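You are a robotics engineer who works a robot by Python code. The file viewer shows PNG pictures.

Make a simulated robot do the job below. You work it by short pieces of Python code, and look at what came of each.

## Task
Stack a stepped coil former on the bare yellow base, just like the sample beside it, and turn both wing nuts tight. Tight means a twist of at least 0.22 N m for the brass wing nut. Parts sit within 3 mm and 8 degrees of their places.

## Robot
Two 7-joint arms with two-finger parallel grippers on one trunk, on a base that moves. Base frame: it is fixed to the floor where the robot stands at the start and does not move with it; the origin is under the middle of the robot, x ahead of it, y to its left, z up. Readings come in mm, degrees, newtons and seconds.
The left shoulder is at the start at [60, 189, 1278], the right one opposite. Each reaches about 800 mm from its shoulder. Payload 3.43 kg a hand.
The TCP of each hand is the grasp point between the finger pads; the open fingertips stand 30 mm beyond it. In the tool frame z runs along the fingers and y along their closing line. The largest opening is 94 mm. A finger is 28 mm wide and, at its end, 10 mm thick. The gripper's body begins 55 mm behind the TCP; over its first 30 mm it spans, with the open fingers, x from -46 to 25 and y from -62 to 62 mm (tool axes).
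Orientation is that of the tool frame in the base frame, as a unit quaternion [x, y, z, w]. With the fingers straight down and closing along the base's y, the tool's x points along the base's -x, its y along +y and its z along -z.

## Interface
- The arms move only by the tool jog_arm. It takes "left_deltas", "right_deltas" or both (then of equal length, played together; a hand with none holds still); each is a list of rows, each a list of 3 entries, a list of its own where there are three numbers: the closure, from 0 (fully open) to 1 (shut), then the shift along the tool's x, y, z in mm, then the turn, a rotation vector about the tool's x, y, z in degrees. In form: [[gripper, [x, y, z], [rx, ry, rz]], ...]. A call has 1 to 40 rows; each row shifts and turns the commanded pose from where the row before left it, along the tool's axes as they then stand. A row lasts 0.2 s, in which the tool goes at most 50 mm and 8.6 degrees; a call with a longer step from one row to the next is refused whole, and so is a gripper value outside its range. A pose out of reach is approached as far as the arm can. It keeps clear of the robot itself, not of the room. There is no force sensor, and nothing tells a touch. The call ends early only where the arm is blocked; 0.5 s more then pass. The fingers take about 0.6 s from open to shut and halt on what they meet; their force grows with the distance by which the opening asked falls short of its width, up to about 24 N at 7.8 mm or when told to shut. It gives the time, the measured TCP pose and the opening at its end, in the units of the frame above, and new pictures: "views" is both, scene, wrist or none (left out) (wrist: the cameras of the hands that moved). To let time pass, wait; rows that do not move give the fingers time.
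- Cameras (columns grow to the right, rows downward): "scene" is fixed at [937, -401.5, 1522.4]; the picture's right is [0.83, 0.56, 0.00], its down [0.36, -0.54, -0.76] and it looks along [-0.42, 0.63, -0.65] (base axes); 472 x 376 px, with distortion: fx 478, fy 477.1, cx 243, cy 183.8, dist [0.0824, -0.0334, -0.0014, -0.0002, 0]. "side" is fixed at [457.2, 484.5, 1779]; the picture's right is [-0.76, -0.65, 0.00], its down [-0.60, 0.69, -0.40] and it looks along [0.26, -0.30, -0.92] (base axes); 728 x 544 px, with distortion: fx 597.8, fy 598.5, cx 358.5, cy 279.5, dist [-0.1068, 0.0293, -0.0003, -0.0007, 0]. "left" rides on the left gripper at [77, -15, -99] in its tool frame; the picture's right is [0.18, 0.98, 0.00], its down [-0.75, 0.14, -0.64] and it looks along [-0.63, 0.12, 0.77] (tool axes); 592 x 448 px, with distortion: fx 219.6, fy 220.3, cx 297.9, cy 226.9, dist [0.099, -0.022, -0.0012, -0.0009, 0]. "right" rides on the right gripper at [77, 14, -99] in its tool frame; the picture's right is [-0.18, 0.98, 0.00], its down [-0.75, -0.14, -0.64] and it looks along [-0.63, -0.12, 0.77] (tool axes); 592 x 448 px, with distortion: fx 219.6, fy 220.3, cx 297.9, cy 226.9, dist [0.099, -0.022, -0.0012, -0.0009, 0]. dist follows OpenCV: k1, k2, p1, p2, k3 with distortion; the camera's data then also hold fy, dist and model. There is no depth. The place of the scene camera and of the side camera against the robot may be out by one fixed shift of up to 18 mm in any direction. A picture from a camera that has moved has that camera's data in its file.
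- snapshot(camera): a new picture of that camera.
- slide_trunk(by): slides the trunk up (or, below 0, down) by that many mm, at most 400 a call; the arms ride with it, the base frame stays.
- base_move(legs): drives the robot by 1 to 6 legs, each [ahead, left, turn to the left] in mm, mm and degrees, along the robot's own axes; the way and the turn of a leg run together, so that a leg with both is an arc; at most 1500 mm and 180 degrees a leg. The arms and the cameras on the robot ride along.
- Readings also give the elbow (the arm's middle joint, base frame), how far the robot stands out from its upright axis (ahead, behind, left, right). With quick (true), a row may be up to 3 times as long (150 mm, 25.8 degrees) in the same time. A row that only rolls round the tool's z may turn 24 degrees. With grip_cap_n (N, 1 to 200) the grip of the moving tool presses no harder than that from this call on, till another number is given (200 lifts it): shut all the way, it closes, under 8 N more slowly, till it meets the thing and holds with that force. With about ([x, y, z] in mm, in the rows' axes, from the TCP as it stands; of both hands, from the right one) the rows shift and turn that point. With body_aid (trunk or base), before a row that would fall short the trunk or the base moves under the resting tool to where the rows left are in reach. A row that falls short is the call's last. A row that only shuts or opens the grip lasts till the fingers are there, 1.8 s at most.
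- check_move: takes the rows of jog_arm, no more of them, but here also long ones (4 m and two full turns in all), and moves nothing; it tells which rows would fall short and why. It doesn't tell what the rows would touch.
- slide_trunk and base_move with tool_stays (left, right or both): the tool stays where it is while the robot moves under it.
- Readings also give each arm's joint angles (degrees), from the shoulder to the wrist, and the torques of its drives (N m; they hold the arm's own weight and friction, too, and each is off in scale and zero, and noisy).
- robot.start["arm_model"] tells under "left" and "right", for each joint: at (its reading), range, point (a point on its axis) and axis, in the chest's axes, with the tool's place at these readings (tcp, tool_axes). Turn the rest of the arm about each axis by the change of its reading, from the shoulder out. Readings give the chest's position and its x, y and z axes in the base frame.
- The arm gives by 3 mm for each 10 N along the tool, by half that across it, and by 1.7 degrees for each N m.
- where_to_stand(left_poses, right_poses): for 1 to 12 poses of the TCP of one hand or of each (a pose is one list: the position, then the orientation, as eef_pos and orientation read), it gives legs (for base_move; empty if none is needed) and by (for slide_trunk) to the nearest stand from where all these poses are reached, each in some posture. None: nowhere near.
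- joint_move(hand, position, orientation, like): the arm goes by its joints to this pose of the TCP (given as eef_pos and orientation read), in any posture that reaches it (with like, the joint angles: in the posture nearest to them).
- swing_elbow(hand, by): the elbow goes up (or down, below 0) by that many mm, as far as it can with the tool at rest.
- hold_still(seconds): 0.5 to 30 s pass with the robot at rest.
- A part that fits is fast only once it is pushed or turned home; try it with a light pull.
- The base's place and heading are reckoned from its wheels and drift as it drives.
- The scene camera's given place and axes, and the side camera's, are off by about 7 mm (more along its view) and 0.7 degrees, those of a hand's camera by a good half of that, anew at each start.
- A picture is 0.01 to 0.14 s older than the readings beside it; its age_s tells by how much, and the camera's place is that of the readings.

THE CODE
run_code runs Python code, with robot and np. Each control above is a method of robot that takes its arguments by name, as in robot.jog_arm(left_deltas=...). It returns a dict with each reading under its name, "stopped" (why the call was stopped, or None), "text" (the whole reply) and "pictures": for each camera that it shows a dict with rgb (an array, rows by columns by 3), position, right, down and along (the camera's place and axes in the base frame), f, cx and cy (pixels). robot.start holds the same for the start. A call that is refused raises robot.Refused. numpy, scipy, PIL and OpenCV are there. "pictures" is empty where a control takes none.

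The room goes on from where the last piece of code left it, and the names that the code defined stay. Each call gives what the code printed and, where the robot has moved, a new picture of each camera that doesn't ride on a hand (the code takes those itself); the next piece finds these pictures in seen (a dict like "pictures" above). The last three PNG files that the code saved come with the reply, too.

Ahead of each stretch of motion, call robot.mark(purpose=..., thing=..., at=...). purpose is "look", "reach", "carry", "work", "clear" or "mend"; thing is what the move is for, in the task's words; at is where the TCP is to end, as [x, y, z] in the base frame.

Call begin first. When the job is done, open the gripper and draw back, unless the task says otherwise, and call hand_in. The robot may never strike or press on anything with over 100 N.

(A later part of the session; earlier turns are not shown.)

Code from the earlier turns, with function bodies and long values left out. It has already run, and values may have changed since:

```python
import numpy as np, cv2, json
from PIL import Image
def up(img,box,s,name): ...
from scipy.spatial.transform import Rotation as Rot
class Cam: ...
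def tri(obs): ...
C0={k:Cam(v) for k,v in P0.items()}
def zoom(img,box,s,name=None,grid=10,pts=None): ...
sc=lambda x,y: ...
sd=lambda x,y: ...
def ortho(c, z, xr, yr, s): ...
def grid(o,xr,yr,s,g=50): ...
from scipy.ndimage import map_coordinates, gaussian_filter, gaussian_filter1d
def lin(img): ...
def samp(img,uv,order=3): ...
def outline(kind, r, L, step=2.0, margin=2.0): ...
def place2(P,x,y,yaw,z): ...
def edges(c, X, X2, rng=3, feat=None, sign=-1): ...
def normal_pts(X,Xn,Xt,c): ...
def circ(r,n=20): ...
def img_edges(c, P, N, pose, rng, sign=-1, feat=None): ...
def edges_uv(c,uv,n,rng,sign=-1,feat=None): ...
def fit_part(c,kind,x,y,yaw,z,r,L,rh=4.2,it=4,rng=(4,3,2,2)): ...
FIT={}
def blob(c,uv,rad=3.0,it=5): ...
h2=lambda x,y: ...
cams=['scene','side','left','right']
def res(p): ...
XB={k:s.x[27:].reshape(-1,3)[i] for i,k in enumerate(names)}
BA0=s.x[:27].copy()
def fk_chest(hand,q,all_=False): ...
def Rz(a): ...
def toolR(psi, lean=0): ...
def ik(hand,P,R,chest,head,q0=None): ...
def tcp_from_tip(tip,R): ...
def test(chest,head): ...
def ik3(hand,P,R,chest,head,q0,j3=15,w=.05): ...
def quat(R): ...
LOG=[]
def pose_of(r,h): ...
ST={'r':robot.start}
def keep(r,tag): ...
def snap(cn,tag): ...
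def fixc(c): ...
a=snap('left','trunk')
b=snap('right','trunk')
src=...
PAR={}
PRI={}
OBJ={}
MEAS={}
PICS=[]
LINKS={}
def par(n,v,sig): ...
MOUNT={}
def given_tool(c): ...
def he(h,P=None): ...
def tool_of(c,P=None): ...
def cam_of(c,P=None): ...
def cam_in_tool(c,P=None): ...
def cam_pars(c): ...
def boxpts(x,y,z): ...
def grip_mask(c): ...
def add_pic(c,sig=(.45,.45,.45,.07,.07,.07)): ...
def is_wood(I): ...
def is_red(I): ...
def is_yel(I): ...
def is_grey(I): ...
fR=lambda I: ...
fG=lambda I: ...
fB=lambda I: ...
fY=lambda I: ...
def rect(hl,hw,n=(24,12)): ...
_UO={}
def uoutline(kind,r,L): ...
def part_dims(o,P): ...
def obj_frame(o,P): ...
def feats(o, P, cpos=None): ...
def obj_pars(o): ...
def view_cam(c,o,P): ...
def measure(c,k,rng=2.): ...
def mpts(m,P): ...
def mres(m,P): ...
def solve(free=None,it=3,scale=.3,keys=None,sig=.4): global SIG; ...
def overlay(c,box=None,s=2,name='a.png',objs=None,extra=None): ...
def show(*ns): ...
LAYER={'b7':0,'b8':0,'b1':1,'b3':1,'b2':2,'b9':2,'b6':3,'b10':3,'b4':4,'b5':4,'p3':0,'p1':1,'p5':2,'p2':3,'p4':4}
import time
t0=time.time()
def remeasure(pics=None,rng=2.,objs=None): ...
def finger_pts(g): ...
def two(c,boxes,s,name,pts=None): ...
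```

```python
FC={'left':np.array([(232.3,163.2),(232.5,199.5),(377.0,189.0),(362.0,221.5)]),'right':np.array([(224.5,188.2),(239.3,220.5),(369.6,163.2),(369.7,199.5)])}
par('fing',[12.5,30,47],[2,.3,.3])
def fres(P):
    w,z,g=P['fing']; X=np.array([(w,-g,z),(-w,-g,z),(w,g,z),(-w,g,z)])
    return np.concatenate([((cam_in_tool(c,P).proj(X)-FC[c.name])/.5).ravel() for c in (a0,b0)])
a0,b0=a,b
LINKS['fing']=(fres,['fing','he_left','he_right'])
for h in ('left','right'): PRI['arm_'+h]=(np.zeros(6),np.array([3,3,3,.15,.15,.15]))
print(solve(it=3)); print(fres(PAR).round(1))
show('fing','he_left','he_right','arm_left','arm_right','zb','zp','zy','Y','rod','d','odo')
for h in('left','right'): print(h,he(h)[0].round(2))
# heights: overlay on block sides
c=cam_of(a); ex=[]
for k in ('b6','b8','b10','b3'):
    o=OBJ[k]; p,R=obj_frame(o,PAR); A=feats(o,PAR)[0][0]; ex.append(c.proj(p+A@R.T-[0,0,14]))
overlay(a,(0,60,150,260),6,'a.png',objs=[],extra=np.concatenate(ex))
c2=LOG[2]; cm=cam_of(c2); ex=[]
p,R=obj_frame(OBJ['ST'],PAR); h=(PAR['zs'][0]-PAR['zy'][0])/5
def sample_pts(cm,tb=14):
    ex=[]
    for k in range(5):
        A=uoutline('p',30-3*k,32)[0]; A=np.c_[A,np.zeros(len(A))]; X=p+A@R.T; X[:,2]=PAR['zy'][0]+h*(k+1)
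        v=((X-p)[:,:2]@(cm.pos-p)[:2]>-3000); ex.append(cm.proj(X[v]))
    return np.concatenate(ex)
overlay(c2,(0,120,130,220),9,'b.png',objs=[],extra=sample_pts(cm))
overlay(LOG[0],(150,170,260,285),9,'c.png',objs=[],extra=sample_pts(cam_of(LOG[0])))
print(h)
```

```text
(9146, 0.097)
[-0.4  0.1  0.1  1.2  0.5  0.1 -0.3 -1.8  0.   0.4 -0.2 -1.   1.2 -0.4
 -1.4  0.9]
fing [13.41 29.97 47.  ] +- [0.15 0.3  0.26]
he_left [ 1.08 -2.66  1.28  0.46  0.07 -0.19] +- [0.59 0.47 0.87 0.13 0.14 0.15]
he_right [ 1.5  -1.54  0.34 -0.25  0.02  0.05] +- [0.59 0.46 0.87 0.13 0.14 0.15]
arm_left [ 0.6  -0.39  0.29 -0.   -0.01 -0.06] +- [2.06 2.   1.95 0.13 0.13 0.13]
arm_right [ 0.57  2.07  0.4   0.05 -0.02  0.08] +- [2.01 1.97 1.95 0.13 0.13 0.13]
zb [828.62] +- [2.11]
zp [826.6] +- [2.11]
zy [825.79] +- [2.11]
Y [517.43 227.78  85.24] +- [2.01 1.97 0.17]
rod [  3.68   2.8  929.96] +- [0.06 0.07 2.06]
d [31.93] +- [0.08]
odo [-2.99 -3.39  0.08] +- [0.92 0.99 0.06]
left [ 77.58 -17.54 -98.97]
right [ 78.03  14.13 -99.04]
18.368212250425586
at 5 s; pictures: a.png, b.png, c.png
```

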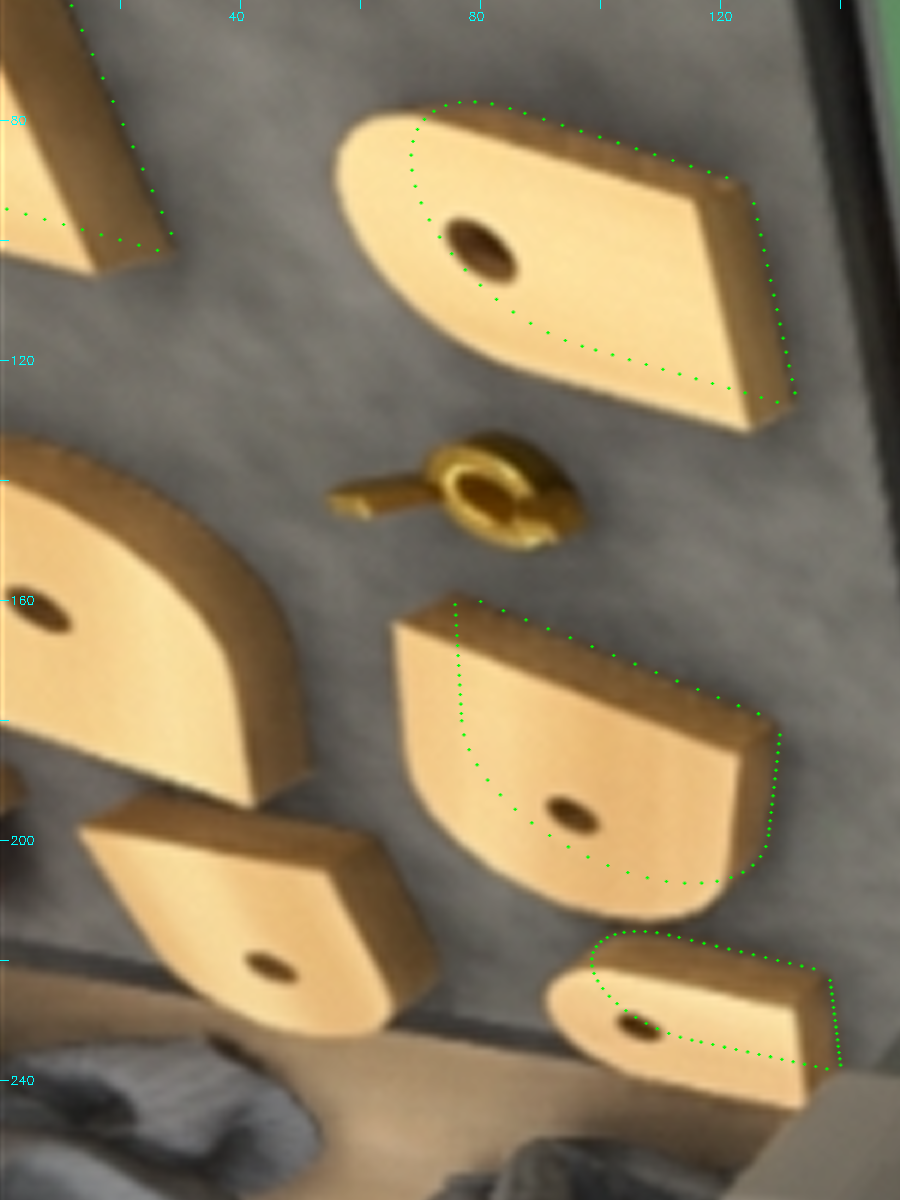

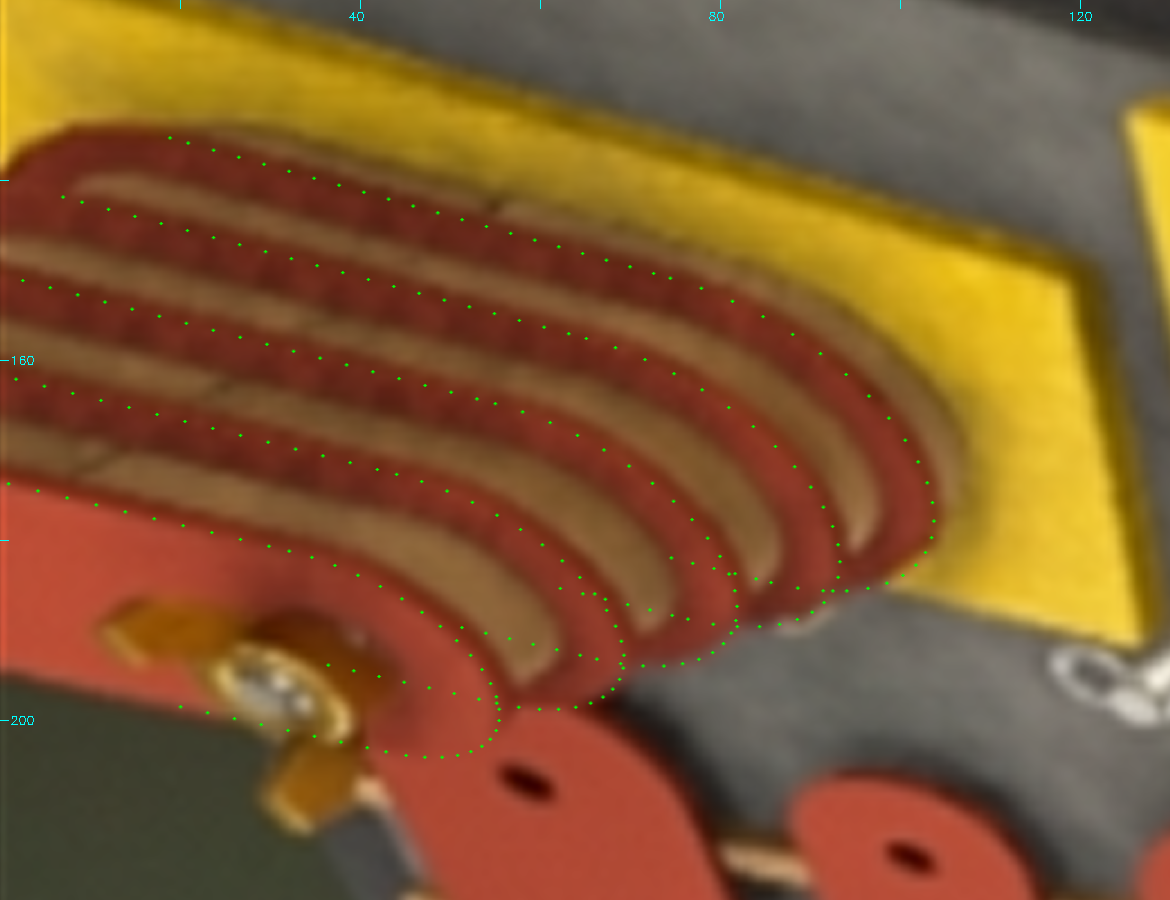

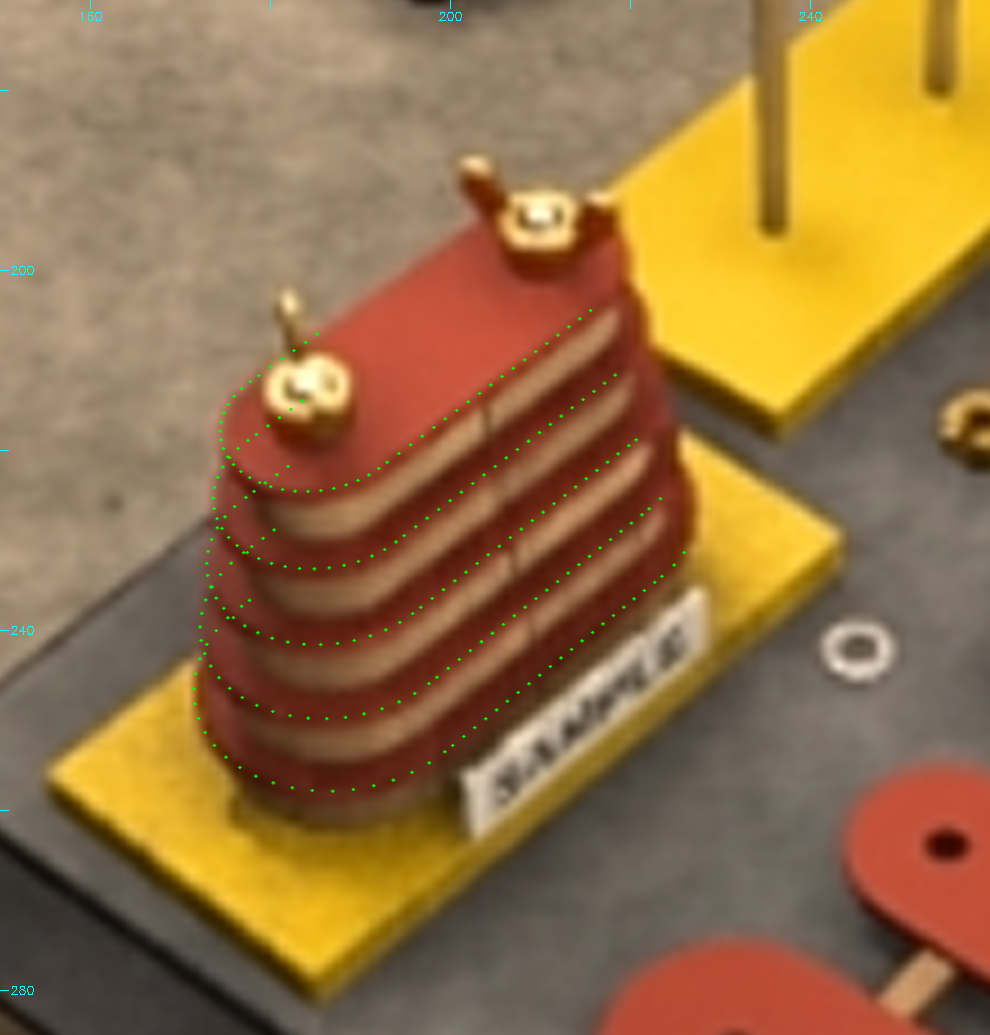

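```python
def circle3(cx,cy,z,r,n=24):
    A,_=circ(r,n); return np.c_[A+[cx,cy],np.full(n,z)]
def tile(pics,X,half,s,fn,name):
    ims=[]
    for c in pics:
        cm=cam_of(c); u=cm.proj(X); 
        sc_=np.linalg.norm(cm.proj(X+cm.R[0])-u); hp=int(np.ceil(half*sc_)); x0,y0=int(u[0])-hp,int(u[1])-hp
        im=zoom(c.rgb,(x0,y0,x0+2*hp,y0+2*hp),s/(2*hp),pts=cm.proj(fn) if fn is not None else None,grid=5)
        im=cv2.resize(im,(s,s)); cv2.putText(im,'%s %d'%(c.name,c.id),(5,s-8),0,.5,(255,255,255),1); ims.append(im)
    return np.hstack(ims)
p,R=obj_frame(OBJ['ST'],PAR); s2=p+R@[32,0,0]; s1=p-R@[32,0,0]; zm=PAR['zb'][0]-14.3
n2=tri([(cam_of(LOG[8]),(81.3,142.3)),(cam_of(LOG[3]),sd(308,762)),(cam_of(LOG[0]),sc(773,163)),(cam_of(LOG[9]),(459.6,153.2))]); print(n2,zm)
n1=tri([(cam_of(LOG[3]),(420.2,334.6)),(cam_of(LOG[0]),(259.2,216.7)),(cam_of(LOG[9]),(282.5,159.8))]); print(n1)
n1,n2=n1[0],n2[0]
r1=tile([LOG[i] for i in (0,2,9,5)],s2+[0,0,10],22,380,circle3(*s2[:2],s2[2]+10,9),None)
r2=tile([LOG[i] for i in (0,8,9,4)],n2,22,380,circle3(*n2[:2],zm+10,9),None)
r3=tile([LOG[i] for i in (0,2,9,3)],n1,22,380,circle3(*n1[:2],zm+10,9),None)
Image.fromarray(np.vstack([r1,r2,r3])).save('a.png')
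```

```text
(array([631.03330668, 424.31521342, 822.3573907 ]), [array([ 0. , -0.4]), array([0.5, 0.2]), array([ 0.3, -0. ]), array([-0.1,  0.4])]) 814.3176077951794
(array([588.68819485, 172.4821015 , 822.68722791]), [array([ 0.2, -0.1]), array([0.2, 0. ]), array([ 0.1, -0.1])])
at 5 s; pictures: a.png
```

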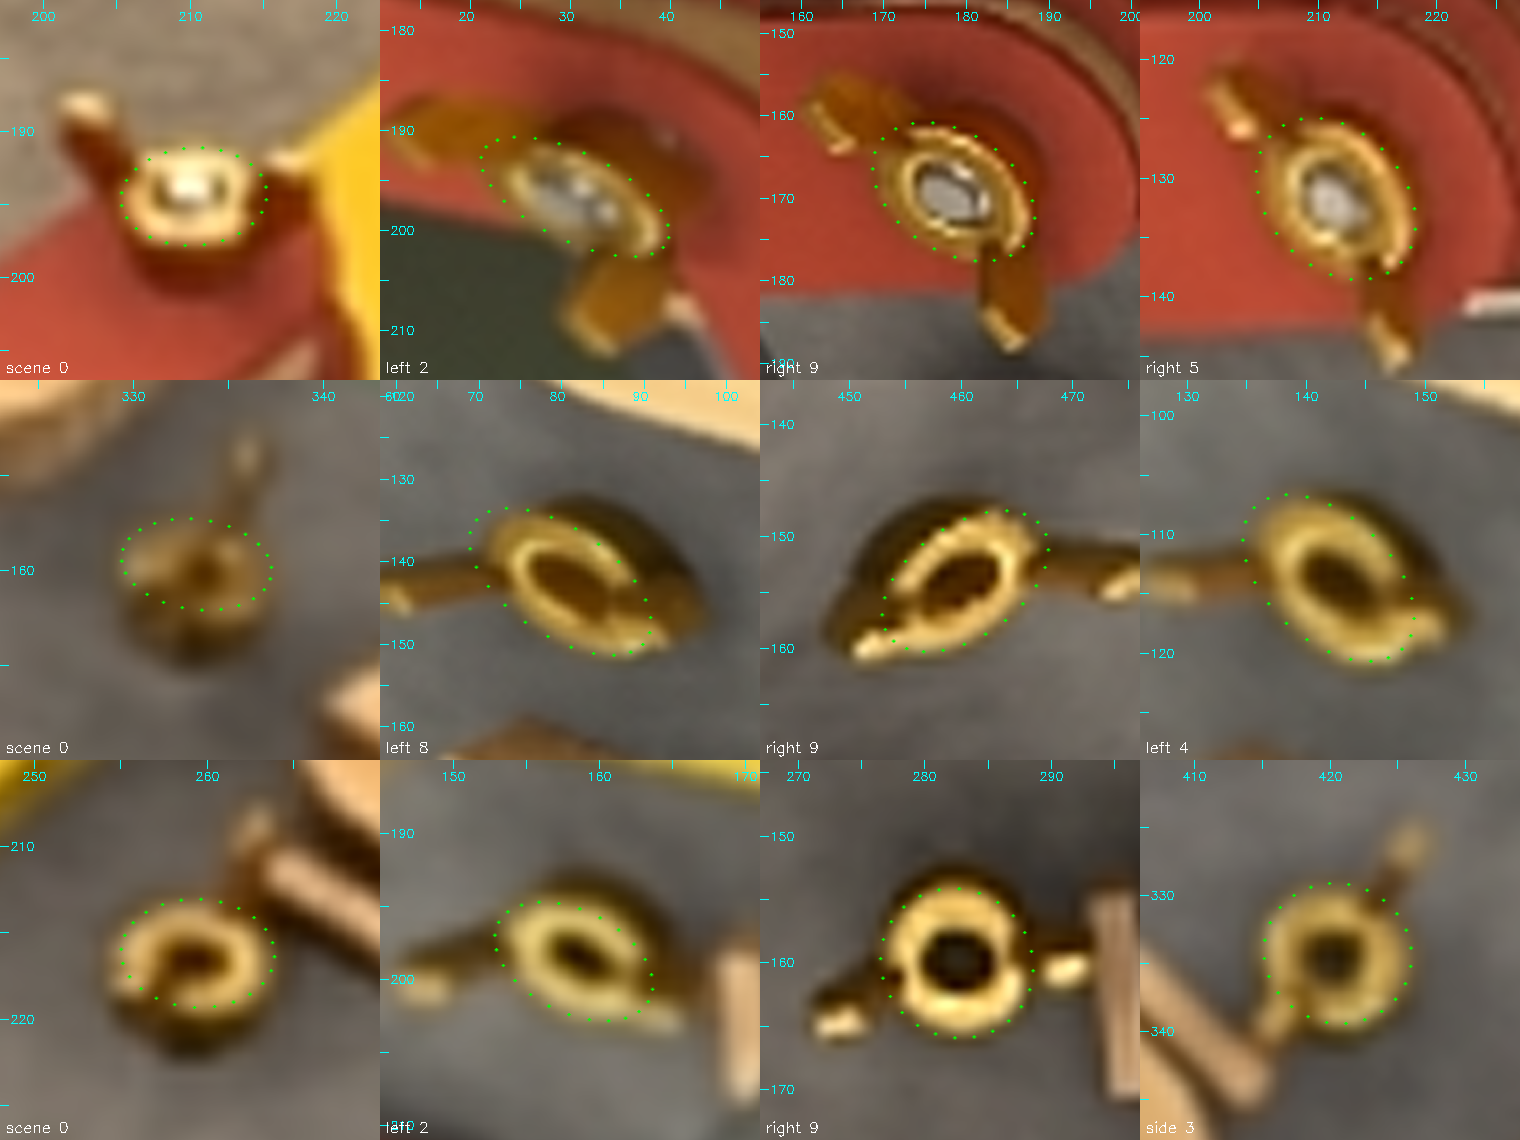

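```python
src2=r'''
R00=np.diag([1.,-1,-1])
def s2R(s): return R00@Rot.from_euler('ZYX',[-s[3],s[4],s[5]],degrees=True).as_matrix()
def s2pose(s):
    R=s2R(s); return np.array(s[:3],float)-30*R[:,2],R
def pose2s(P,R,gap,near=180):
    e=Rot.from_matrix(R00@R).as_euler('ZYX',degrees=True); psi=near+(-e[0]-near+180)%360-180
    return np.r_[P+30*R[:,2],psi,e[1],e[2],gap]
CUR={}
def traj(s0,wps,sm=.6,delay=0):
    # wps: (state, mm/s[, deg/s]); returns states each 0.2 s
    T=[0,delay+1e-6];S_=[np.array(s0,float)]*2
    for w in wps:
        s=np.array(w[0],float); v=w[1]; om=w[2] if len(w)>2 else 40
        a_,b_=s2pose(S_[-1])[0],s2pose(s)[0]; d=s-S_[-1]
        T.append(T[-1]+max(np.linalg.norm(b_-a_)/v,np.linalg.norm(d[:3])/v,np.linalg.norm(d[3:6])/om,.02)); S_.append(s)
    S_=np.array(S_); n=int(np.ceil((T[-1]+sm)/.2-1e-6)); k=(n*.2-sm)/T[-1]; T=np.array(T)*k
    ts=np.arange(1,n+1)*.2; tau=np.linspace(0,sm,25); w=np.hanning(27)[1:-1]; w/=w.sum()
    out=np.stack([np.interp((ts[:,None]-tau[None]).ravel(),T,S_[:,j]).reshape(n,-1)@w for j in range(7)],1)
    out[-1]=S_[-1]; return out
def rows_of(s0,SS):
    rows=[]; P,R=s2pose(s0)
    for s in SS:
        P1,R1=s2pose(s); rv=Rot.from_matrix(R.T@R1).as_rotvec(degrees=True); d=R.T@(P1-P)
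        rv[np.abs(rv)<1e-6]=0; d[np.abs(d)<1e-6]=0
        rows.append([float(np.clip(1-s[6]/94,0,1)),[float(x) for x in d],[float(x) for x in rv]]); P,R=P1,R1
    return rows
def plan(left=None,right=None,sm=.6,dl=0,dr=0):
    TT={h:traj(CUR[h],w,sm,d) for h,w,d in (('left',left,dl),('right',right,dr)) if w}
    n=max(len(t) for t in TT.values())
    TT={h:np.r_[t,np.tile(t[-1],(n-len(t),1))] for h,t in TT.items()}
    return TT,{h+'_deltas':rows_of(CUR[h],t) for h,t in TT.items()}
def read_s(r,h):
    P,R=pose_of(r,h); a=PAR['arm_'+h]
    return pose2s(P+a[:3],Rot.from_rotvec(np.radians(a[3:])).as_matrix()@R,r[h+'_finger_gap'],CUR[h][3] if h in CUR else 180)
def brief(r,hs):
    if r['stopped']: print('STOPPED',r['stopped']); print(r['text'])
    for h in hs:
        s=read_s(r,h); print('t',r['time_s'],h,'off',(s-CUR[h])[:6].round(1),'gap',s[6],'q',r[h+'_joint angles'],'tq',r[h+'_joint torques'],'chest z',r['chest position'][2])
def go(left=None,right=None,sm=.6,dl=0,dr=0,check=False,**kw):
    TT,rows=plan(left,right,sm,dl,dr)
    if check:
        print(len(next(iter(TT.values()))),'rows:',robot.check_move(**rows)['text']); return TT
    r=robot.jog_arm(**rows,**kw); ST['r']=r
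    for h,t in TT.items(): CUR[h]=t[-1].copy()
    brief(r,TT); 
    ex=[l for l in r['text'].split('\n') if ':' not in l or not any(l.startswith(k) for k in r)]
    if ex: print(ex)
    return r
def mark(purpose,thing,s): robot.mark(purpose=purpose,thing=thing,at=[float(round(x,1)) for x in s2pose(s)[0]])
def up_(s,dz,**kw):
    s=np.array(s,float); s[2]+=dz
    if 'gap' in kw: s[6]=kw['gap']
    return s
def vis_s(c):
    return pose2s(*tool_of(c),CUR[c.name][6],CUR[c.name][3])
'''
exec(src2)
CUR['left']=pose2s(*tool_of(a0),94); CUR['right']=pose2s(*tool_of(b0),94); print(CUR)
def grasp(k,local,psi_l,lean,gap,near):
    p,R=obj_frame(OBJ[k],PAR); yaw=PAR[k][2]; psi=near+(yaw+psi_l-near+180)%360-180
    return np.r_[p+R@np.array(local,float),psi,lean,0,gap]
G8=dict(local=(2.8,2.8,-7.5),psi_l=-90,lean=21,gap=57.6+5.5)
g8=grasp('b8',near=90,**G8); print(g8)
def rod(i):
    p,R=obj_frame(OBJ['Y'],PAR); return p+R@[(-1,1)[i]*PAR['d'][0],0,0]
def put_s(i,local,psi_l,lean,gap,ztop,near):
    yaw=PAR['Y'][2]+180*i; p=rod(i); p[2]=ztop; psi=near+(yaw+psi_l-near+180)%360-180
    return np.r_[p+Rz(yaw)@np.array(local,float),psi,lean,0,gap]
pp=put_s(0,ztop=PAR['zy'][0]+14.3,near=0,**G8); print(pp)
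look=np.array([558,-88,880,180,25,0,70.])
Lw=[(up_(g8,45),220)]
Rw=[([560,60,1000,180,10,0,80],220),([560,-75,985,180,22,0,70],220),(look,150)]
go(left=Lw,right=Rw,check=True)
# whole first block, as long rows
def long_check(h,states):
    rows=rows_of(CUR[h],states); print(robot.check_move(**{h+'_deltas':rows})['text'])
long_check('right',[[560,60,1000,180,10,0,80],[560,-75,985,180,22,0,70],look])
TT,rows=plan(left=Lw,right=Rw)
mid=(CUR['left']+up_(g8,45))/2
try:
    print(robot.check_move(left_deltas=rows_of(CUR['left'],[mid,up_(g8,45),g8,up_(g8,130),up_(pp,115),pp]),right_deltas=rows_of(CUR['right'],[[560,-75,985,180,22,0,70]]+[look]*5))['text'])
except Exception as e: print(e)
```

```text
{'left': array([5.76060228e+02, 6.50896875e+02, 9.40326603e+02, 1.80012113e+02,
       1.21794936e-01, 1.14447173e-01, 9.40000000e+01]), 'right': array([ 5.36901923e+02,  2.05246121e+02,  1.01424181e+03,  1.80084337e+02,
        9.35504449e-02, -8.29909994e-02,  9.40000000e+01])}
[691.74391288 416.50673671 821.1176078   70.76720101  21.
   0.          63.1       ]
[512.21748988 198.97976514 832.59377873  -4.76370004  21.
   0.          63.1       ]
17 rows: right hand would fall short: row 8, 9 (row 8: joint 6 at its end (1 is at the shoulder); short by 16.0 mm and 1.0 degrees; another posture of the arm reaches the last pose; with body_aid the robot looks for a place from which the rows are in reach)
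right hand would fall short: row 2, 3 (row 2: joint 6 at its end (1 is at the shoulder); short by 42.0 mm and 4.0 degrees; another posture of the arm reaches the last pose; with body_aid the robot looks for a place from which the rows are in reach)
right hand would fall short: row 1, 2 (row 1: joint 6 at its end (1 is at the shoulder); short by 36.0 mm and 3.0 degrees; another posture of the arm reaches the last pose; with body_aid the robot looks for a place from which the rows are in reach)
at 5 s; pictures: scene, side
```

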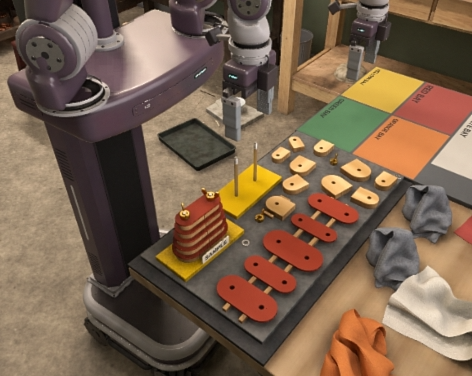

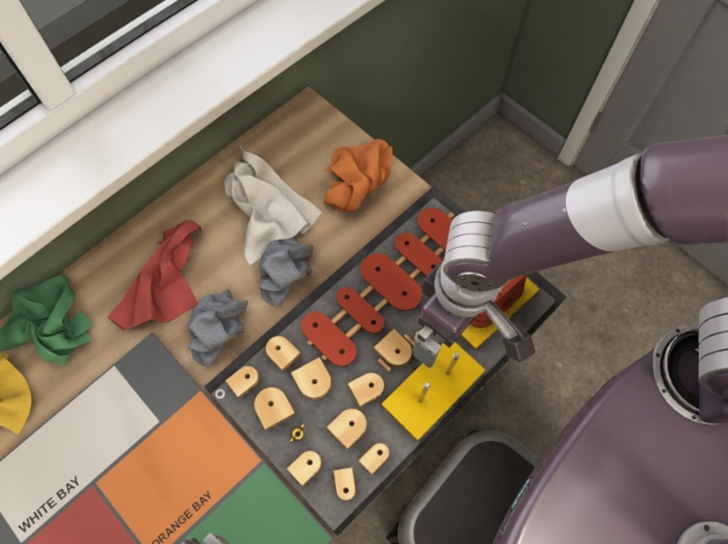

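```python
def qs(h,states,q0=None):
    q=np.array(ST['r'][h+'_joint angles']) if q0 is None else q0; ch=np.array(ST['r']['chest position'])
    for s in states:
        P,R=s2pose(s); q,e=ik3(h,P,R,ch,-.05,q); pts=fk_chest(h,q,True)[2]+ch
        print(h,np.round(s[:5]),'q',q.round(0),round(e,1),'elbow',pts[3].round(0),'wrist',pts[5].round(0))
def cam_at(h,s):
    P,R=s2pose(s); t,Rm=he(h); d=(a0 if h=='left' else b0).copy(); d.pos=P+R@t; d.R=(R@Rm).T; return d
look=np.array([575,-92,872,180,-25,0,68.])
k=cam_at('right',look); v=s1+[0,0,1]-k.pos
print(k.pos,k.proj(s1+[0,0,1]),k.proj(s2+[0,0,1]),np.linalg.norm(v),np.degrees(np.arcsin(v[2]/np.linalg.norm(v))),s1)
Rw=[([560,60,1000,180,-10,0,80],220),([572,-88,980,180,-22,0,68],220),(look,150)]
qs('right',[w[0] for w in Rw])
qs('left',[mid,up_(g8,45),g8,up_(g8,130),(up_(g8,130)+up_(pp,115))/2,up_(pp,115),pp])
go(left=Lw,right=Rw,check=True)
print(robot.check_move(left_deltas=rows_of(CUR['left'],[mid,up_(g8,45),g8,up_(g8,130),up_(pp,115),pp]),right_deltas=rows_of(CUR['right'],[Rw[1][0]]+[look]*5))['text'])
```

```text
[449.7424391  -77.87119806 955.97143422] [626.4731577  181.90143824] [757.83492244 171.35870796] 130.22353546982623 -16.661184521267938 [530.17456371  17.4955742  917.63483998]
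right [ 560   60 1000  180  -10] q [ -2.   7.  15. 129.  -1.  19.   3.] 0.0 elbow [ 358.   54. 1451.] wrist [ 519.   60. 1231.]
right [572 -88 980 180 -22] q [  30.   13.   15.  130.   78.   11. -107.] 0.0 elbow [ 371.  -22. 1437.] wrist [ 484.  -88. 1198.]
right [575. -92. 872. 180. -25.] q [  32.   19.   44.  112.  140.   21. -172.] 0.2 elbow [ 425.  -61. 1351.] wrist [ 476.  -92. 1085.]
left [634. 534. 903. 125.  11.] q [ 10.  39.  15.  95. -16.  37. -51.] 0.0 elbow [ 493.  470. 1349.] wrist [ 659.  499. 1134.]
left [692. 417. 866.  71.  21.] q [-12.  47.  15.  91. -43.  31. -59.] 0.0 elbow [ 515.  370. 1311.] wrist [ 664.  337. 1086.]
left [692. 417. 821.  71.  21.] q [-12.  54.  15.  88. -48.  29. -53.] 0.0 elbow [ 531.  366. 1277.] wrist [ 664.  337. 1041.]
left [692. 417. 951.  71.  21.] q [-12.  35.  15.  93. -34.  40. -70.] 0.0 elbow [ 477.  378. 1365.] wrist [ 664.  337. 1171.]
left [602. 308. 949.  33.  21.] q [-30.  24.  15. 118. -57.  22. -64.] 0.0 elbow [ 414.  330. 1405.] wrist [ 531.  262. 1169.]
left [512. 199. 948.  -5.  21.] q [-51.  21.  15. 128. -85.  15. -51.] 0.0 elbow [ 359.  291. 1417.] wrist [ 428.  206. 1167.]
left [512. 199. 833.  -5.  21.] q [ -51.   44.   15.  124. -139.   23.    6.] 0.0 elbow [ 415.  222. 1324.] wrist [ 428.  206. 1052.]
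17 rows: every row is in reach
every row is in reach
at 5 s; pictures: scene, side
```

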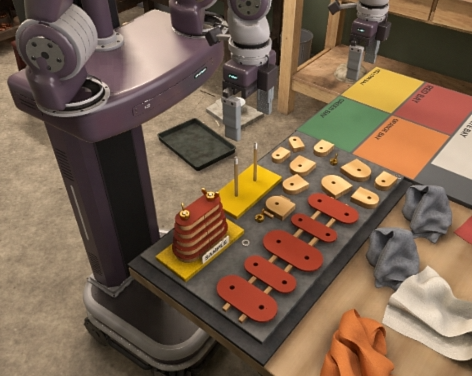

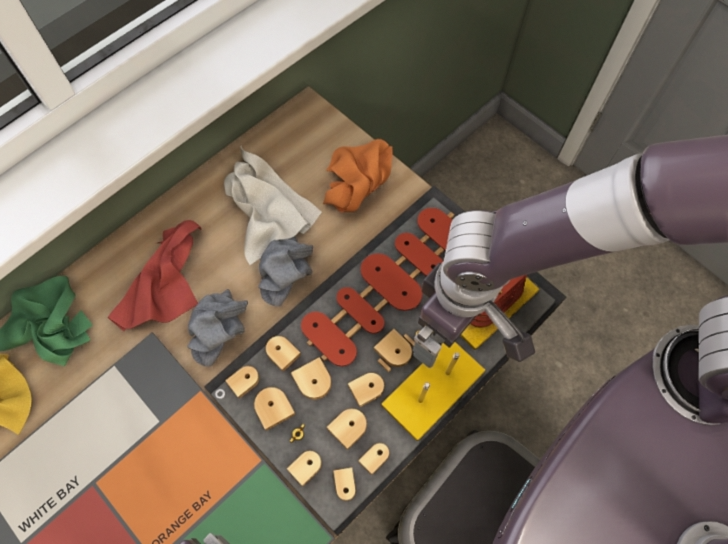

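```python
def hand_pts(gap):
    g=gap/2
    return np.r_[boxpts((-14,14),(g,g+16),(-55,30)),boxpts((-14,14),(-g-16,-g),(-55,30)),boxpts((-46,25),(-g-20,g+20),(-85,-55)),boxpts((-46,28),(-58,58),(-135,-55)),boxpts((62,105),(-5,32),(-135,-88))]
pS,RS=obj_frame(OBJ['ST'],PAR)
def d_sample(X):
    q=(X-pS)@RS; dx=np.maximum(np.abs(q[:,0])-32,0); rad=np.where(q[:,2]>0,20,18+12*np.clip(-q[:,2]/74,0,1))
    return np.hypot(np.maximum(np.hypot(dx,q[:,1])-rad,0),np.maximum(q[:,2]-20,0)).min()
tmp=b0.copy(); tmp.gap=68; M68=cv2.dilate(grip_mask(tmp),np.ones((25,25),np.uint8)); HP=hand_pts(68)
rs=np.random.RandomState(0); best=[]
for i in range(40000):
    s=np.array([rs.uniform(500,680),rs.uniform(-150,-30),rs.uniform(850,900),rs.uniform(150,230),rs.uniform(-25,0),0,68])
    P,R=s2pose(s); t,Rm=he('right'); cp=P+R@t; v=s1+[0,0,1]-cp; D=np.linalg.norm(v); el=np.degrees(np.arcsin(-v[2]/D))
    if el>24 or D>175: continue
    k=cam_at('right',s); u=k.proj(s1+[0,0,1])
    if (v@k.R[2])<30 or not(0<u[0]<562 and 0<u[1]<420) or M68[int(u[1]),int(u[0])]: continue
    X=P+HP@R.T
    if d_sample(X)<22: continue
    best.append((D+3*el+abs(s[4])*.5,s,D,el,u))
best.sort(key=lambda x:x[0]); print(len(best))
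for b_ in best[:12]:
    P,R=s2pose(b_[1]); q,e=ik3('right',P,R,np.array(ST['r']['chest position']),0,np.array([20,20,15,120,0,20,-20.]))
    print(b_[1].round(0),round(b_[2]),round(b_[3]),b_[4].round(0),q.round(0),round(e,1))
```

```text
409
[603. -93. 856. 171. -25.   0.  68.] 93 14 [536. 176.] [ 26.  41.  15. 124. -17. -24.  -0.] 0.0
[625. -83. 853. 185. -25.   0.  68.] 104 11 [284. 226.] [ 27.  42.  15. 119. -37. -21.   6.] 0.0
[650. -49. 851. 202. -20.   0.  68.] 102 15 [ 81. 270.] [ 22.  43.  15. 110. -79. -14.  36.] 0.0
[ 584. -104.  855.  164.  -22.    0.   68.] 99 16 [561. 166.] [ 27.  40.  15. 126. -11. -22.  -1.] 0.0
[ 576. -122.  851.  170.  -25.    0.   68.] 128 7 [524. 209.] [ 34.  42.  15. 126. -21. -28.  -3.] 0.0
[ 535. -130.  854.  151.  -24.    0.   68.] 123 10 [285. 226.] [ 33.  41.  15. 134.  -3. -34.  -1.] 0.0
[633. -70. 864. 186. -23.   0.  68.] 94 21 [494. 157.] [ 24.  40.  15. 118. -41. -17.  12.] 0.0
[629. -91. 857. 190. -24.   0.  68.] 120 12 [319. 221.] [ 29.  42.  15. 116. -52. -18.  15.] 0.0
[659. -56. 855. 209. -23.   0.  68.] 125 11 [319. 221.] [ 25.  44.  15. 107. -91. -18.  39.] 0.0
[660. -49. 863. 208. -25.   0.  68.] 116 15 [328. 217.] [ 24.  43.  15. 109. -83. -19.  33.] 0.0
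[624. -94. 853. 190. -21.   0.  68.] 124 13 [437. 203.] [ 28.  42.  15. 114. -60. -15.  22.] 0.0
[651. -54. 861. 203. -22.   0.  68.] 110 18 [497. 172.] [ 23.  42.  15. 111. -79. -16.  35.] 0.0
at 5 s; pictures: none, as the robot has not moved
```

```python
good=[]
for b_ in best:
    k=cam_at('right',b_[1]); q=k.R@(s1+[0,0,1]-k.pos)
    if np.hypot(q[0],q[1])/q[2]<1.2: good.append(b_+(q,))
print(len(good))
for b_ in good[:14]:
    P,R=s2pose(b_[1]); q,e=ik3('right',P,R,np.array(ST['r']['chest position']),0,np.array([20,20,15,120,0,20,-20.]))
    print(b_[1].round(0),round(b_[2]),round(b_[3]),b_[4].round(0),'depth',b_[5][2].round(0),q.round(0),round(e,1),round(d_sample(P+HP@R.T)))
```

```text
205
[540. -84. 863. 171. -21.   0.  68.] 132 16 [558. 228.] depth 89.0 [ 30.  37.  15. 135. -16. -28.  -6.] 0.0 22
[604. -51. 867. 213. -23.   0.  68.] 134 16 [542. 223.] depth 93.0 [ 29.  39.  15. 119. -77. -21.  17.] 0.0 22
[584. -74. 870. 197. -25.   0.  68.] 139 15 [553. 217.] depth 95.0 [ 32.  38.  15. 126. -51. -24.   3.] 0.0 28
[509. -85. 870. 154. -21.   0.  68.] 134 19 [556. 209.] depth 91.0 [ 28.  36.  15. 143.  -1. -35.  -1.] 0.0 27
[602. -57. 868. 209. -20.   0.  68.] 133 19 [555. 211.] depth 90.0 [ 27.  38.  15. 118. -80. -17.  25.] 0.0 25
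[597. -64. 867. 207. -19.   0.  68.] 136 19 [560. 216.] depth 91.0 [ 28.  38.  15. 119. -77. -16.  24.] 0.0 27
[526. -83. 873. 164. -22.   0.  68.] 136 19 [535. 210.] depth 96.0 [ 30.  36.  15. 140.  -9. -33.  -5.] 0.0 23
[541. -95. 868. 179. -24.   0.  68.] 152 13 [558. 230.] depth 103.0 [ 36.  37.  15. 135. -28. -30.  -8.] 0.0 35
[529. -87. 864. 171. -17.   0.  68.] 139 19 [552. 230.] depth 95.0 [ 31.  36.  15. 134. -17. -22.  -6.] 0.0 26
[535. -85. 868. 173. -19.   0.  68.] 139 19 [543. 222.] depth 97.0 [ 31.  36.  15. 135. -19. -24.  -5.] 0.0 25
[520. -92. 864. 169. -19.   0.  68.] 148 16 [559. 235.] depth 100.0 [ 33.  37.  15. 137. -15. -28.  -7.] 0.0 32
[592. -64. 863. 206. -14.   0.  68.] 132 23 [560. 218.] depth 89.0 [ 25.  38.  15. 117. -94. -11.  44.] 0.0 23
[506. -86. 873. 158. -23.   0.  68.] 145 17 [541. 218.] depth 101.0 [ 31.  37.  15. 144.  -5. -39.  -4.] 0.0 29
[618. -51. 870. 226. -25.   0.  68.] 153 14 [546. 228.] depth 106.0 [  30.   41.   15.  112. -104.  -25.   31.] 0.0 34
at 5 s; pictures: none, as the robot has not moved
```

```python
look=np.array([526,-87,868,163,-21,0,68.])
k=cam_at('right',look); print(k.proj(s1+[0,0,1]))
Rw=[([545,40,1005,178,0,0,85],220),([535,-88,975,158,-12,0,68],220),(look,150)]
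Lw=[(up_(g8,45),220)]
TT=go(left=Lw,right=Rw,check=True)
cl=[round(d_sample(s2pose(s)[0]+hand_pts(s[6])@s2pose(s)[1].T)) for s in TT['right']]; print(cl)
if min(cl)>18:
    mark('look','sample wing nut, to see what lies under it',look)
    r=go(right=Rw,views='wrist'); b=keep(r,'look')['right']
    mark('reach','largest wooden half',up_(g8,45))
    r=go(left=Lw,views='wrist'); a=keep(r,'pre b8')['left']
    add_pic(a); add_pic(b)
    overlay(a,None,2,'a.png'); zoom(b.rgb,(0,0,592,448),2,'b.png',grid=20)
    u=cam_of(b).proj(s1+[0,0,6]).astype(int); zoom(b.rgb,(u[0]-50,u[1]-50,min(u[0]+50,592),u[1]+50),10,'c.png')
```

```text
[557.84544275 213.52267329]
17 rows: every row is in reach
[86, 77, 73, 71, 68, 61, 52, 41, 38, 34, 31, 29, 26, 26, 26, 26, 26]
t 8.8 right off [-1.  -1.   0.7  0.1 -0.2  0.2] gap 68.0 q [31.1, -17.6, 84.8, 95.3, 121.6, 5.7, -134.9] tq [-0.54, -6.05, -8.16, -3.09, -0.1, 0.21, -0.01] chest z 1155.1
t 12.7 left off [-0.  -1.3 -0.1 -0.3  0.2  0.1] gap 62.9 q [-12.7, 44.5, 17.8, 90.4, -42.6, 32.0, -59.3] tq [2.31, -14.03, -9.45, -2.34, -0.14, 0.18, 0.15] chest z 1154.0
at 13 s; pictures: scene, side, a.png, b.png, c.png
```

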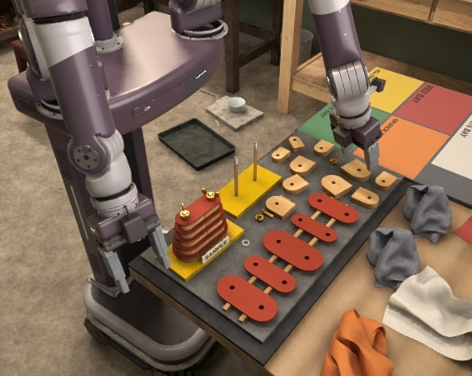

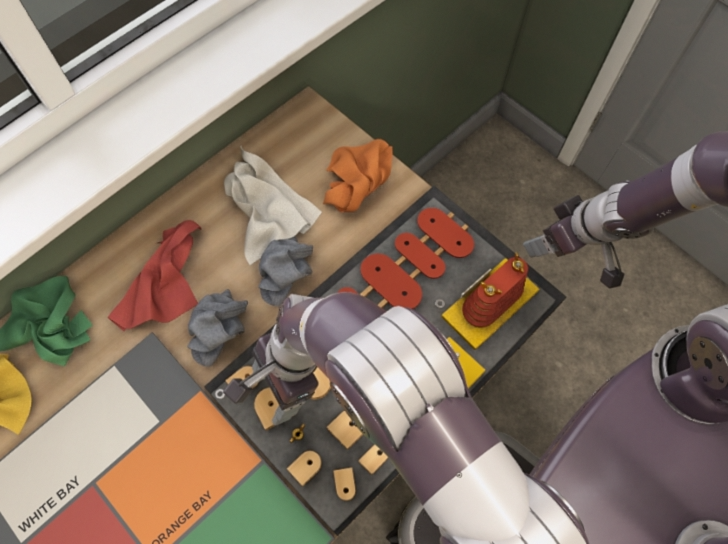

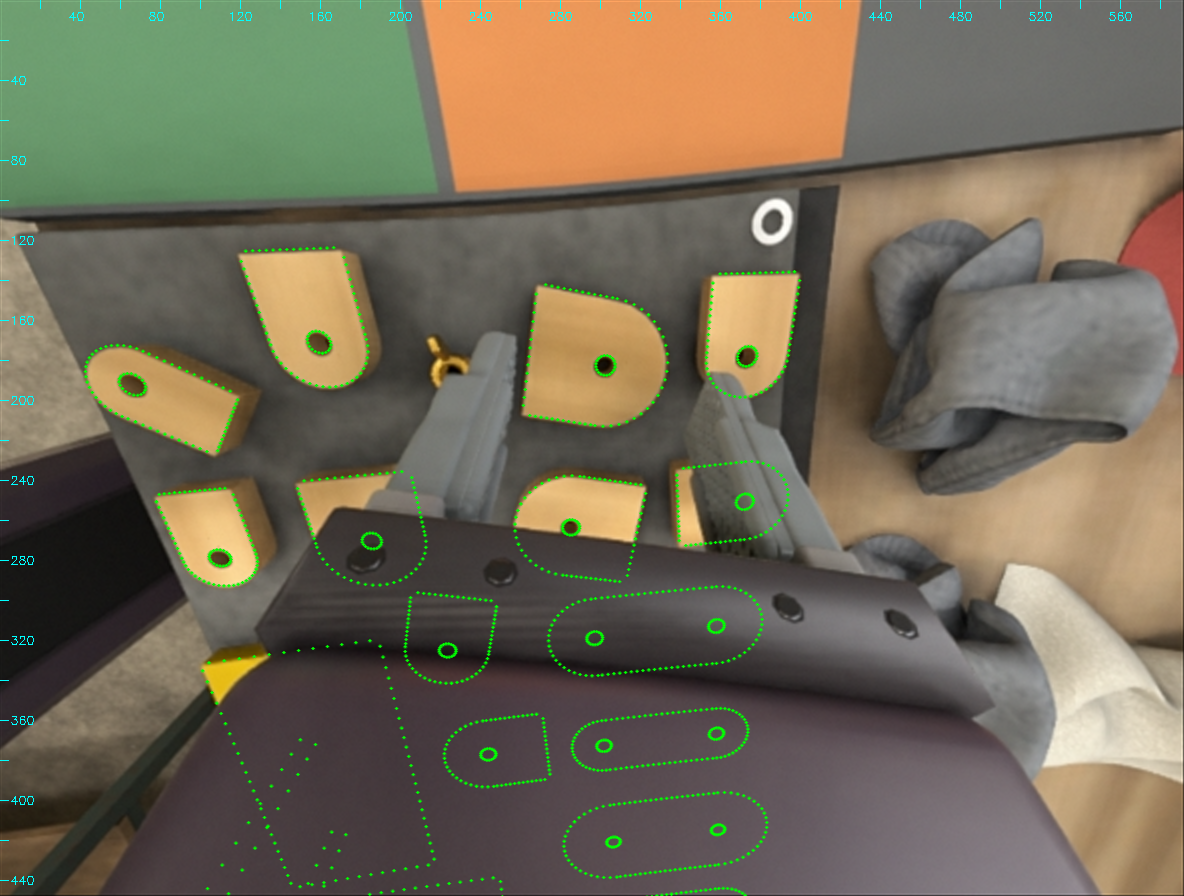

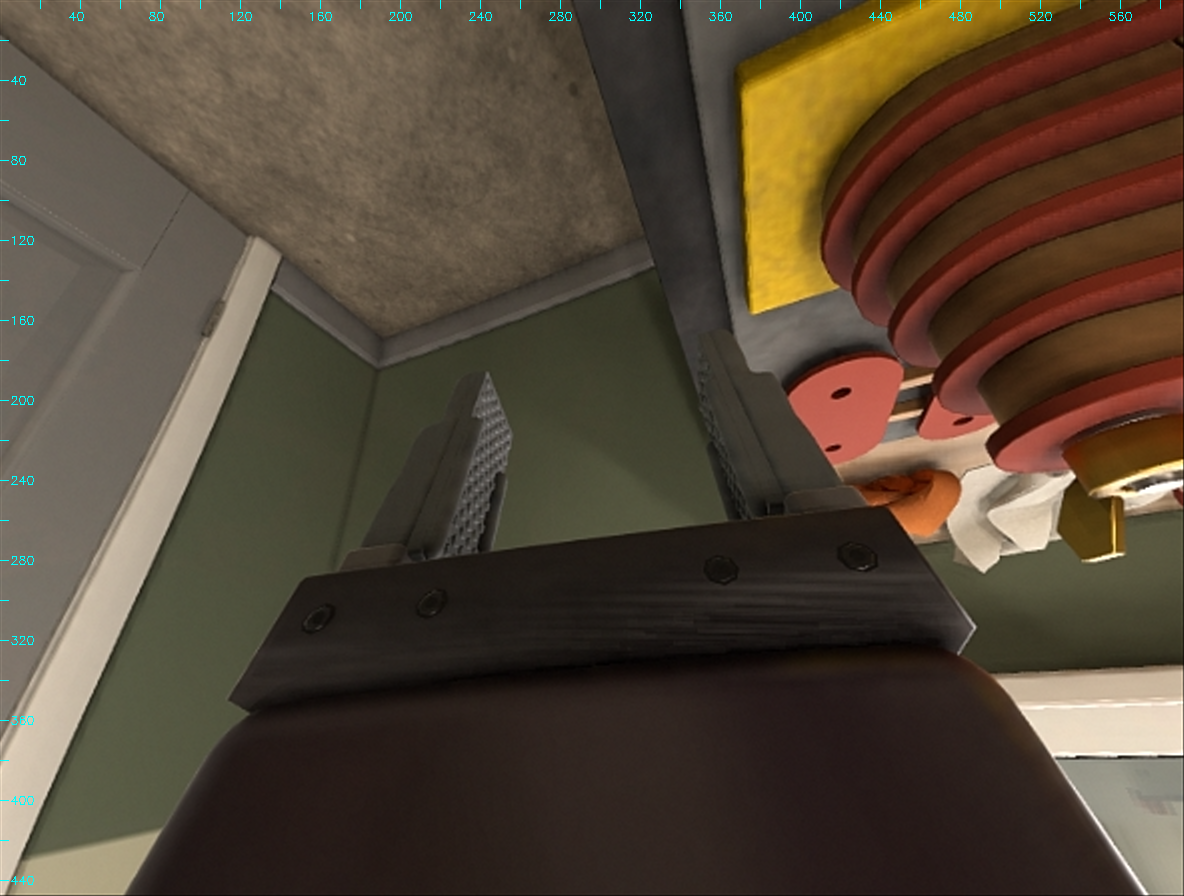

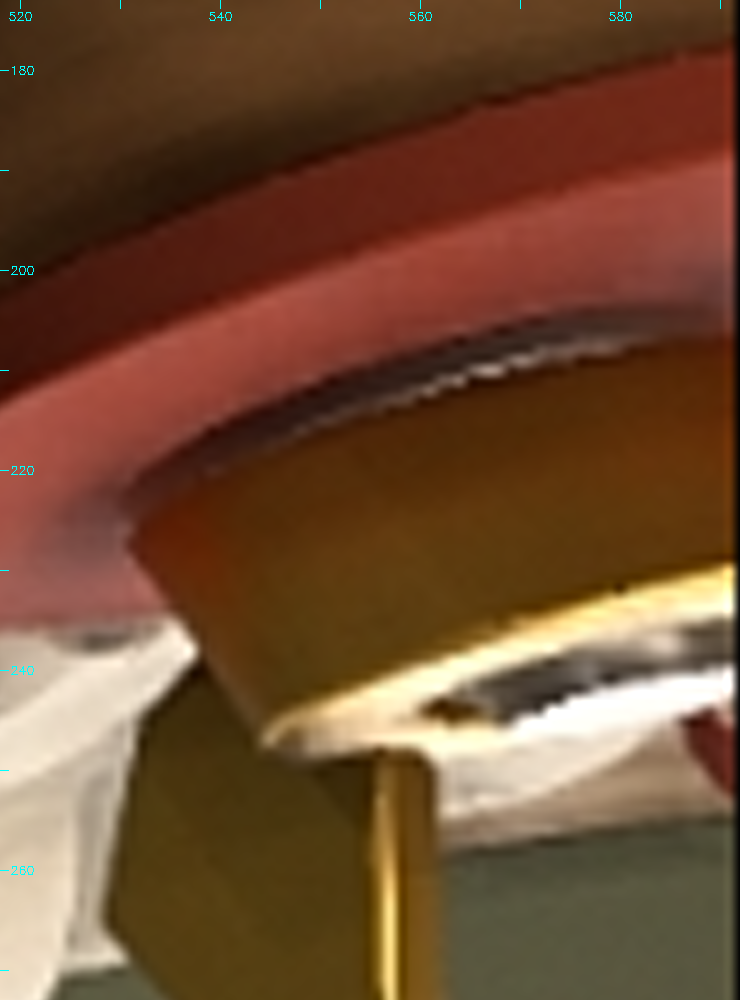

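```python
b.objs=['SY','ST','p1']
for rng,scale in ((3,1),(1.5,.3)):
    remeasure([a,b],rng=rng); print(solve(it=2,scale=scale))
show('fing','he_left','he_right','arm_left','arm_right','zb','zp','zy','zs','Y','rod','d','dimb','b8','b10','pic%d'%a.id,'pic%d'%b.id)
print(fres(PAR).round(1))
print(vis_s(a).round(2),CUR['left'].round(2))
g8=grasp('b8',near=90,**G8); print(g8.round(2))
def foot(s,zmax,t=10):
    # finger volume below zmax
    P,R=s2pose(s); g=s[6]/2; o=[]
    for sg in (1,-1):
        for y in (g,g+t):
            A=np.array([(x,sg*y,30) for x in np.arange(-13.5,13.6,1.5)]+[(x,sg*y,z) for x in(-13.5,13.5) for z in np.arange(10,30,1.5)]); X=P+A@R.T; o.append(X[X[:,2]<zmax])
    return np.concatenate(o)
def onz_(X,z): X=X.copy(); X[:,2]=z; return X
overlay(a,(200,90,420,250),6,'a.png',objs=['b8','b10'],extra=cam_of(a).proj(onz_(foot(g8,PAR['zb'][0]),PAR['zb'][0])))
cm=cam_of(b); p,R=obj_frame(OBJ['ST'],PAR); s1=p-R@[32,0,0]
ex=np.r_[circle3(*s1[:2],s1[2],8,40),circle3(*s1[:2],s1[2]+1.6,9,40),circle3(*s1[:2],s1[2]+10.6,8,40),circle3(*s1[:2],s1[2]-4,18,60)]
overlay(b,(480,160,592,300),8,'b.png',objs=['ST'],extra=cm.proj(ex))
```

```text
(9599, 0.102)
(9607, 0.1)
fing [13.54 30.   47.34] +- [0.14 0.29 0.2 ]
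he_left [ 1.76 -2.77  0.28  0.5   0.07 -0.21] +- [0.4  0.29 0.69 0.07 0.07 0.12]
he_right [ 2.27 -1.43 -0.74 -0.22  0.    0.  ] +- [0.49 0.41 0.71 0.12 0.13 0.12]
arm_left [ 0.5  -0.51  0.28  0.04 -0.01 -0.03] +- [1.96 1.94 1.94 0.07 0.07 0.12]
arm_right [ 0.89  2.13 -0.16  0.07  0.01  0.09] +- [1.96 1.94 1.94 0.12 0.13 0.12]
zb [829.86] +- [1.98]
zp [827.86] +- [1.98]
zy [827.05] +- [1.98]
zs [918.75] +- [1.97]
Y [517.1  227.82  85.29] +- [1.94 1.93 0.1 ]
rod [  3.68   2.79 931.08] +- [0.06 0.07 1.98]
d [31.9] +- [0.05]
dimb [26.09 31.49  4.1 ] +- [0.02 0.04 0.02]
b8 [694.58 418.2  160.79] +- [1.96 1.94 0.17]
b10 [753.76 411.38  80.98] +- [1.96 1.95 0.23]
pic11 [ 0.03  0.29  0.15  0.02  0.01 -0.03] +- [0.39 0.35 0.3  0.07 0.07 0.05]
pic10 [-0.21  0.1  -0.61 -0.01  0.06  0.01] +- [0.4  0.35 0.36 0.07 0.06 0.06]
[-0.1  0.2  0.3  1.3  0.5  0.3 -0.4 -1.5  0.3  0.2  0.  -1.1  1.1 -0.2
 -1.6  1.1]
[6.9222e+02 4.1554e+02 8.6621e+02 7.0510e+01 2.1250e+01 7.0000e-02
 6.3100e+01] [691.74 416.51 866.12  70.77  21.     0.    63.1 ]
[691.02 416.47 822.36  70.79  21.     0.    63.1 ]
at 13 s; pictures: a.png, b.png
```

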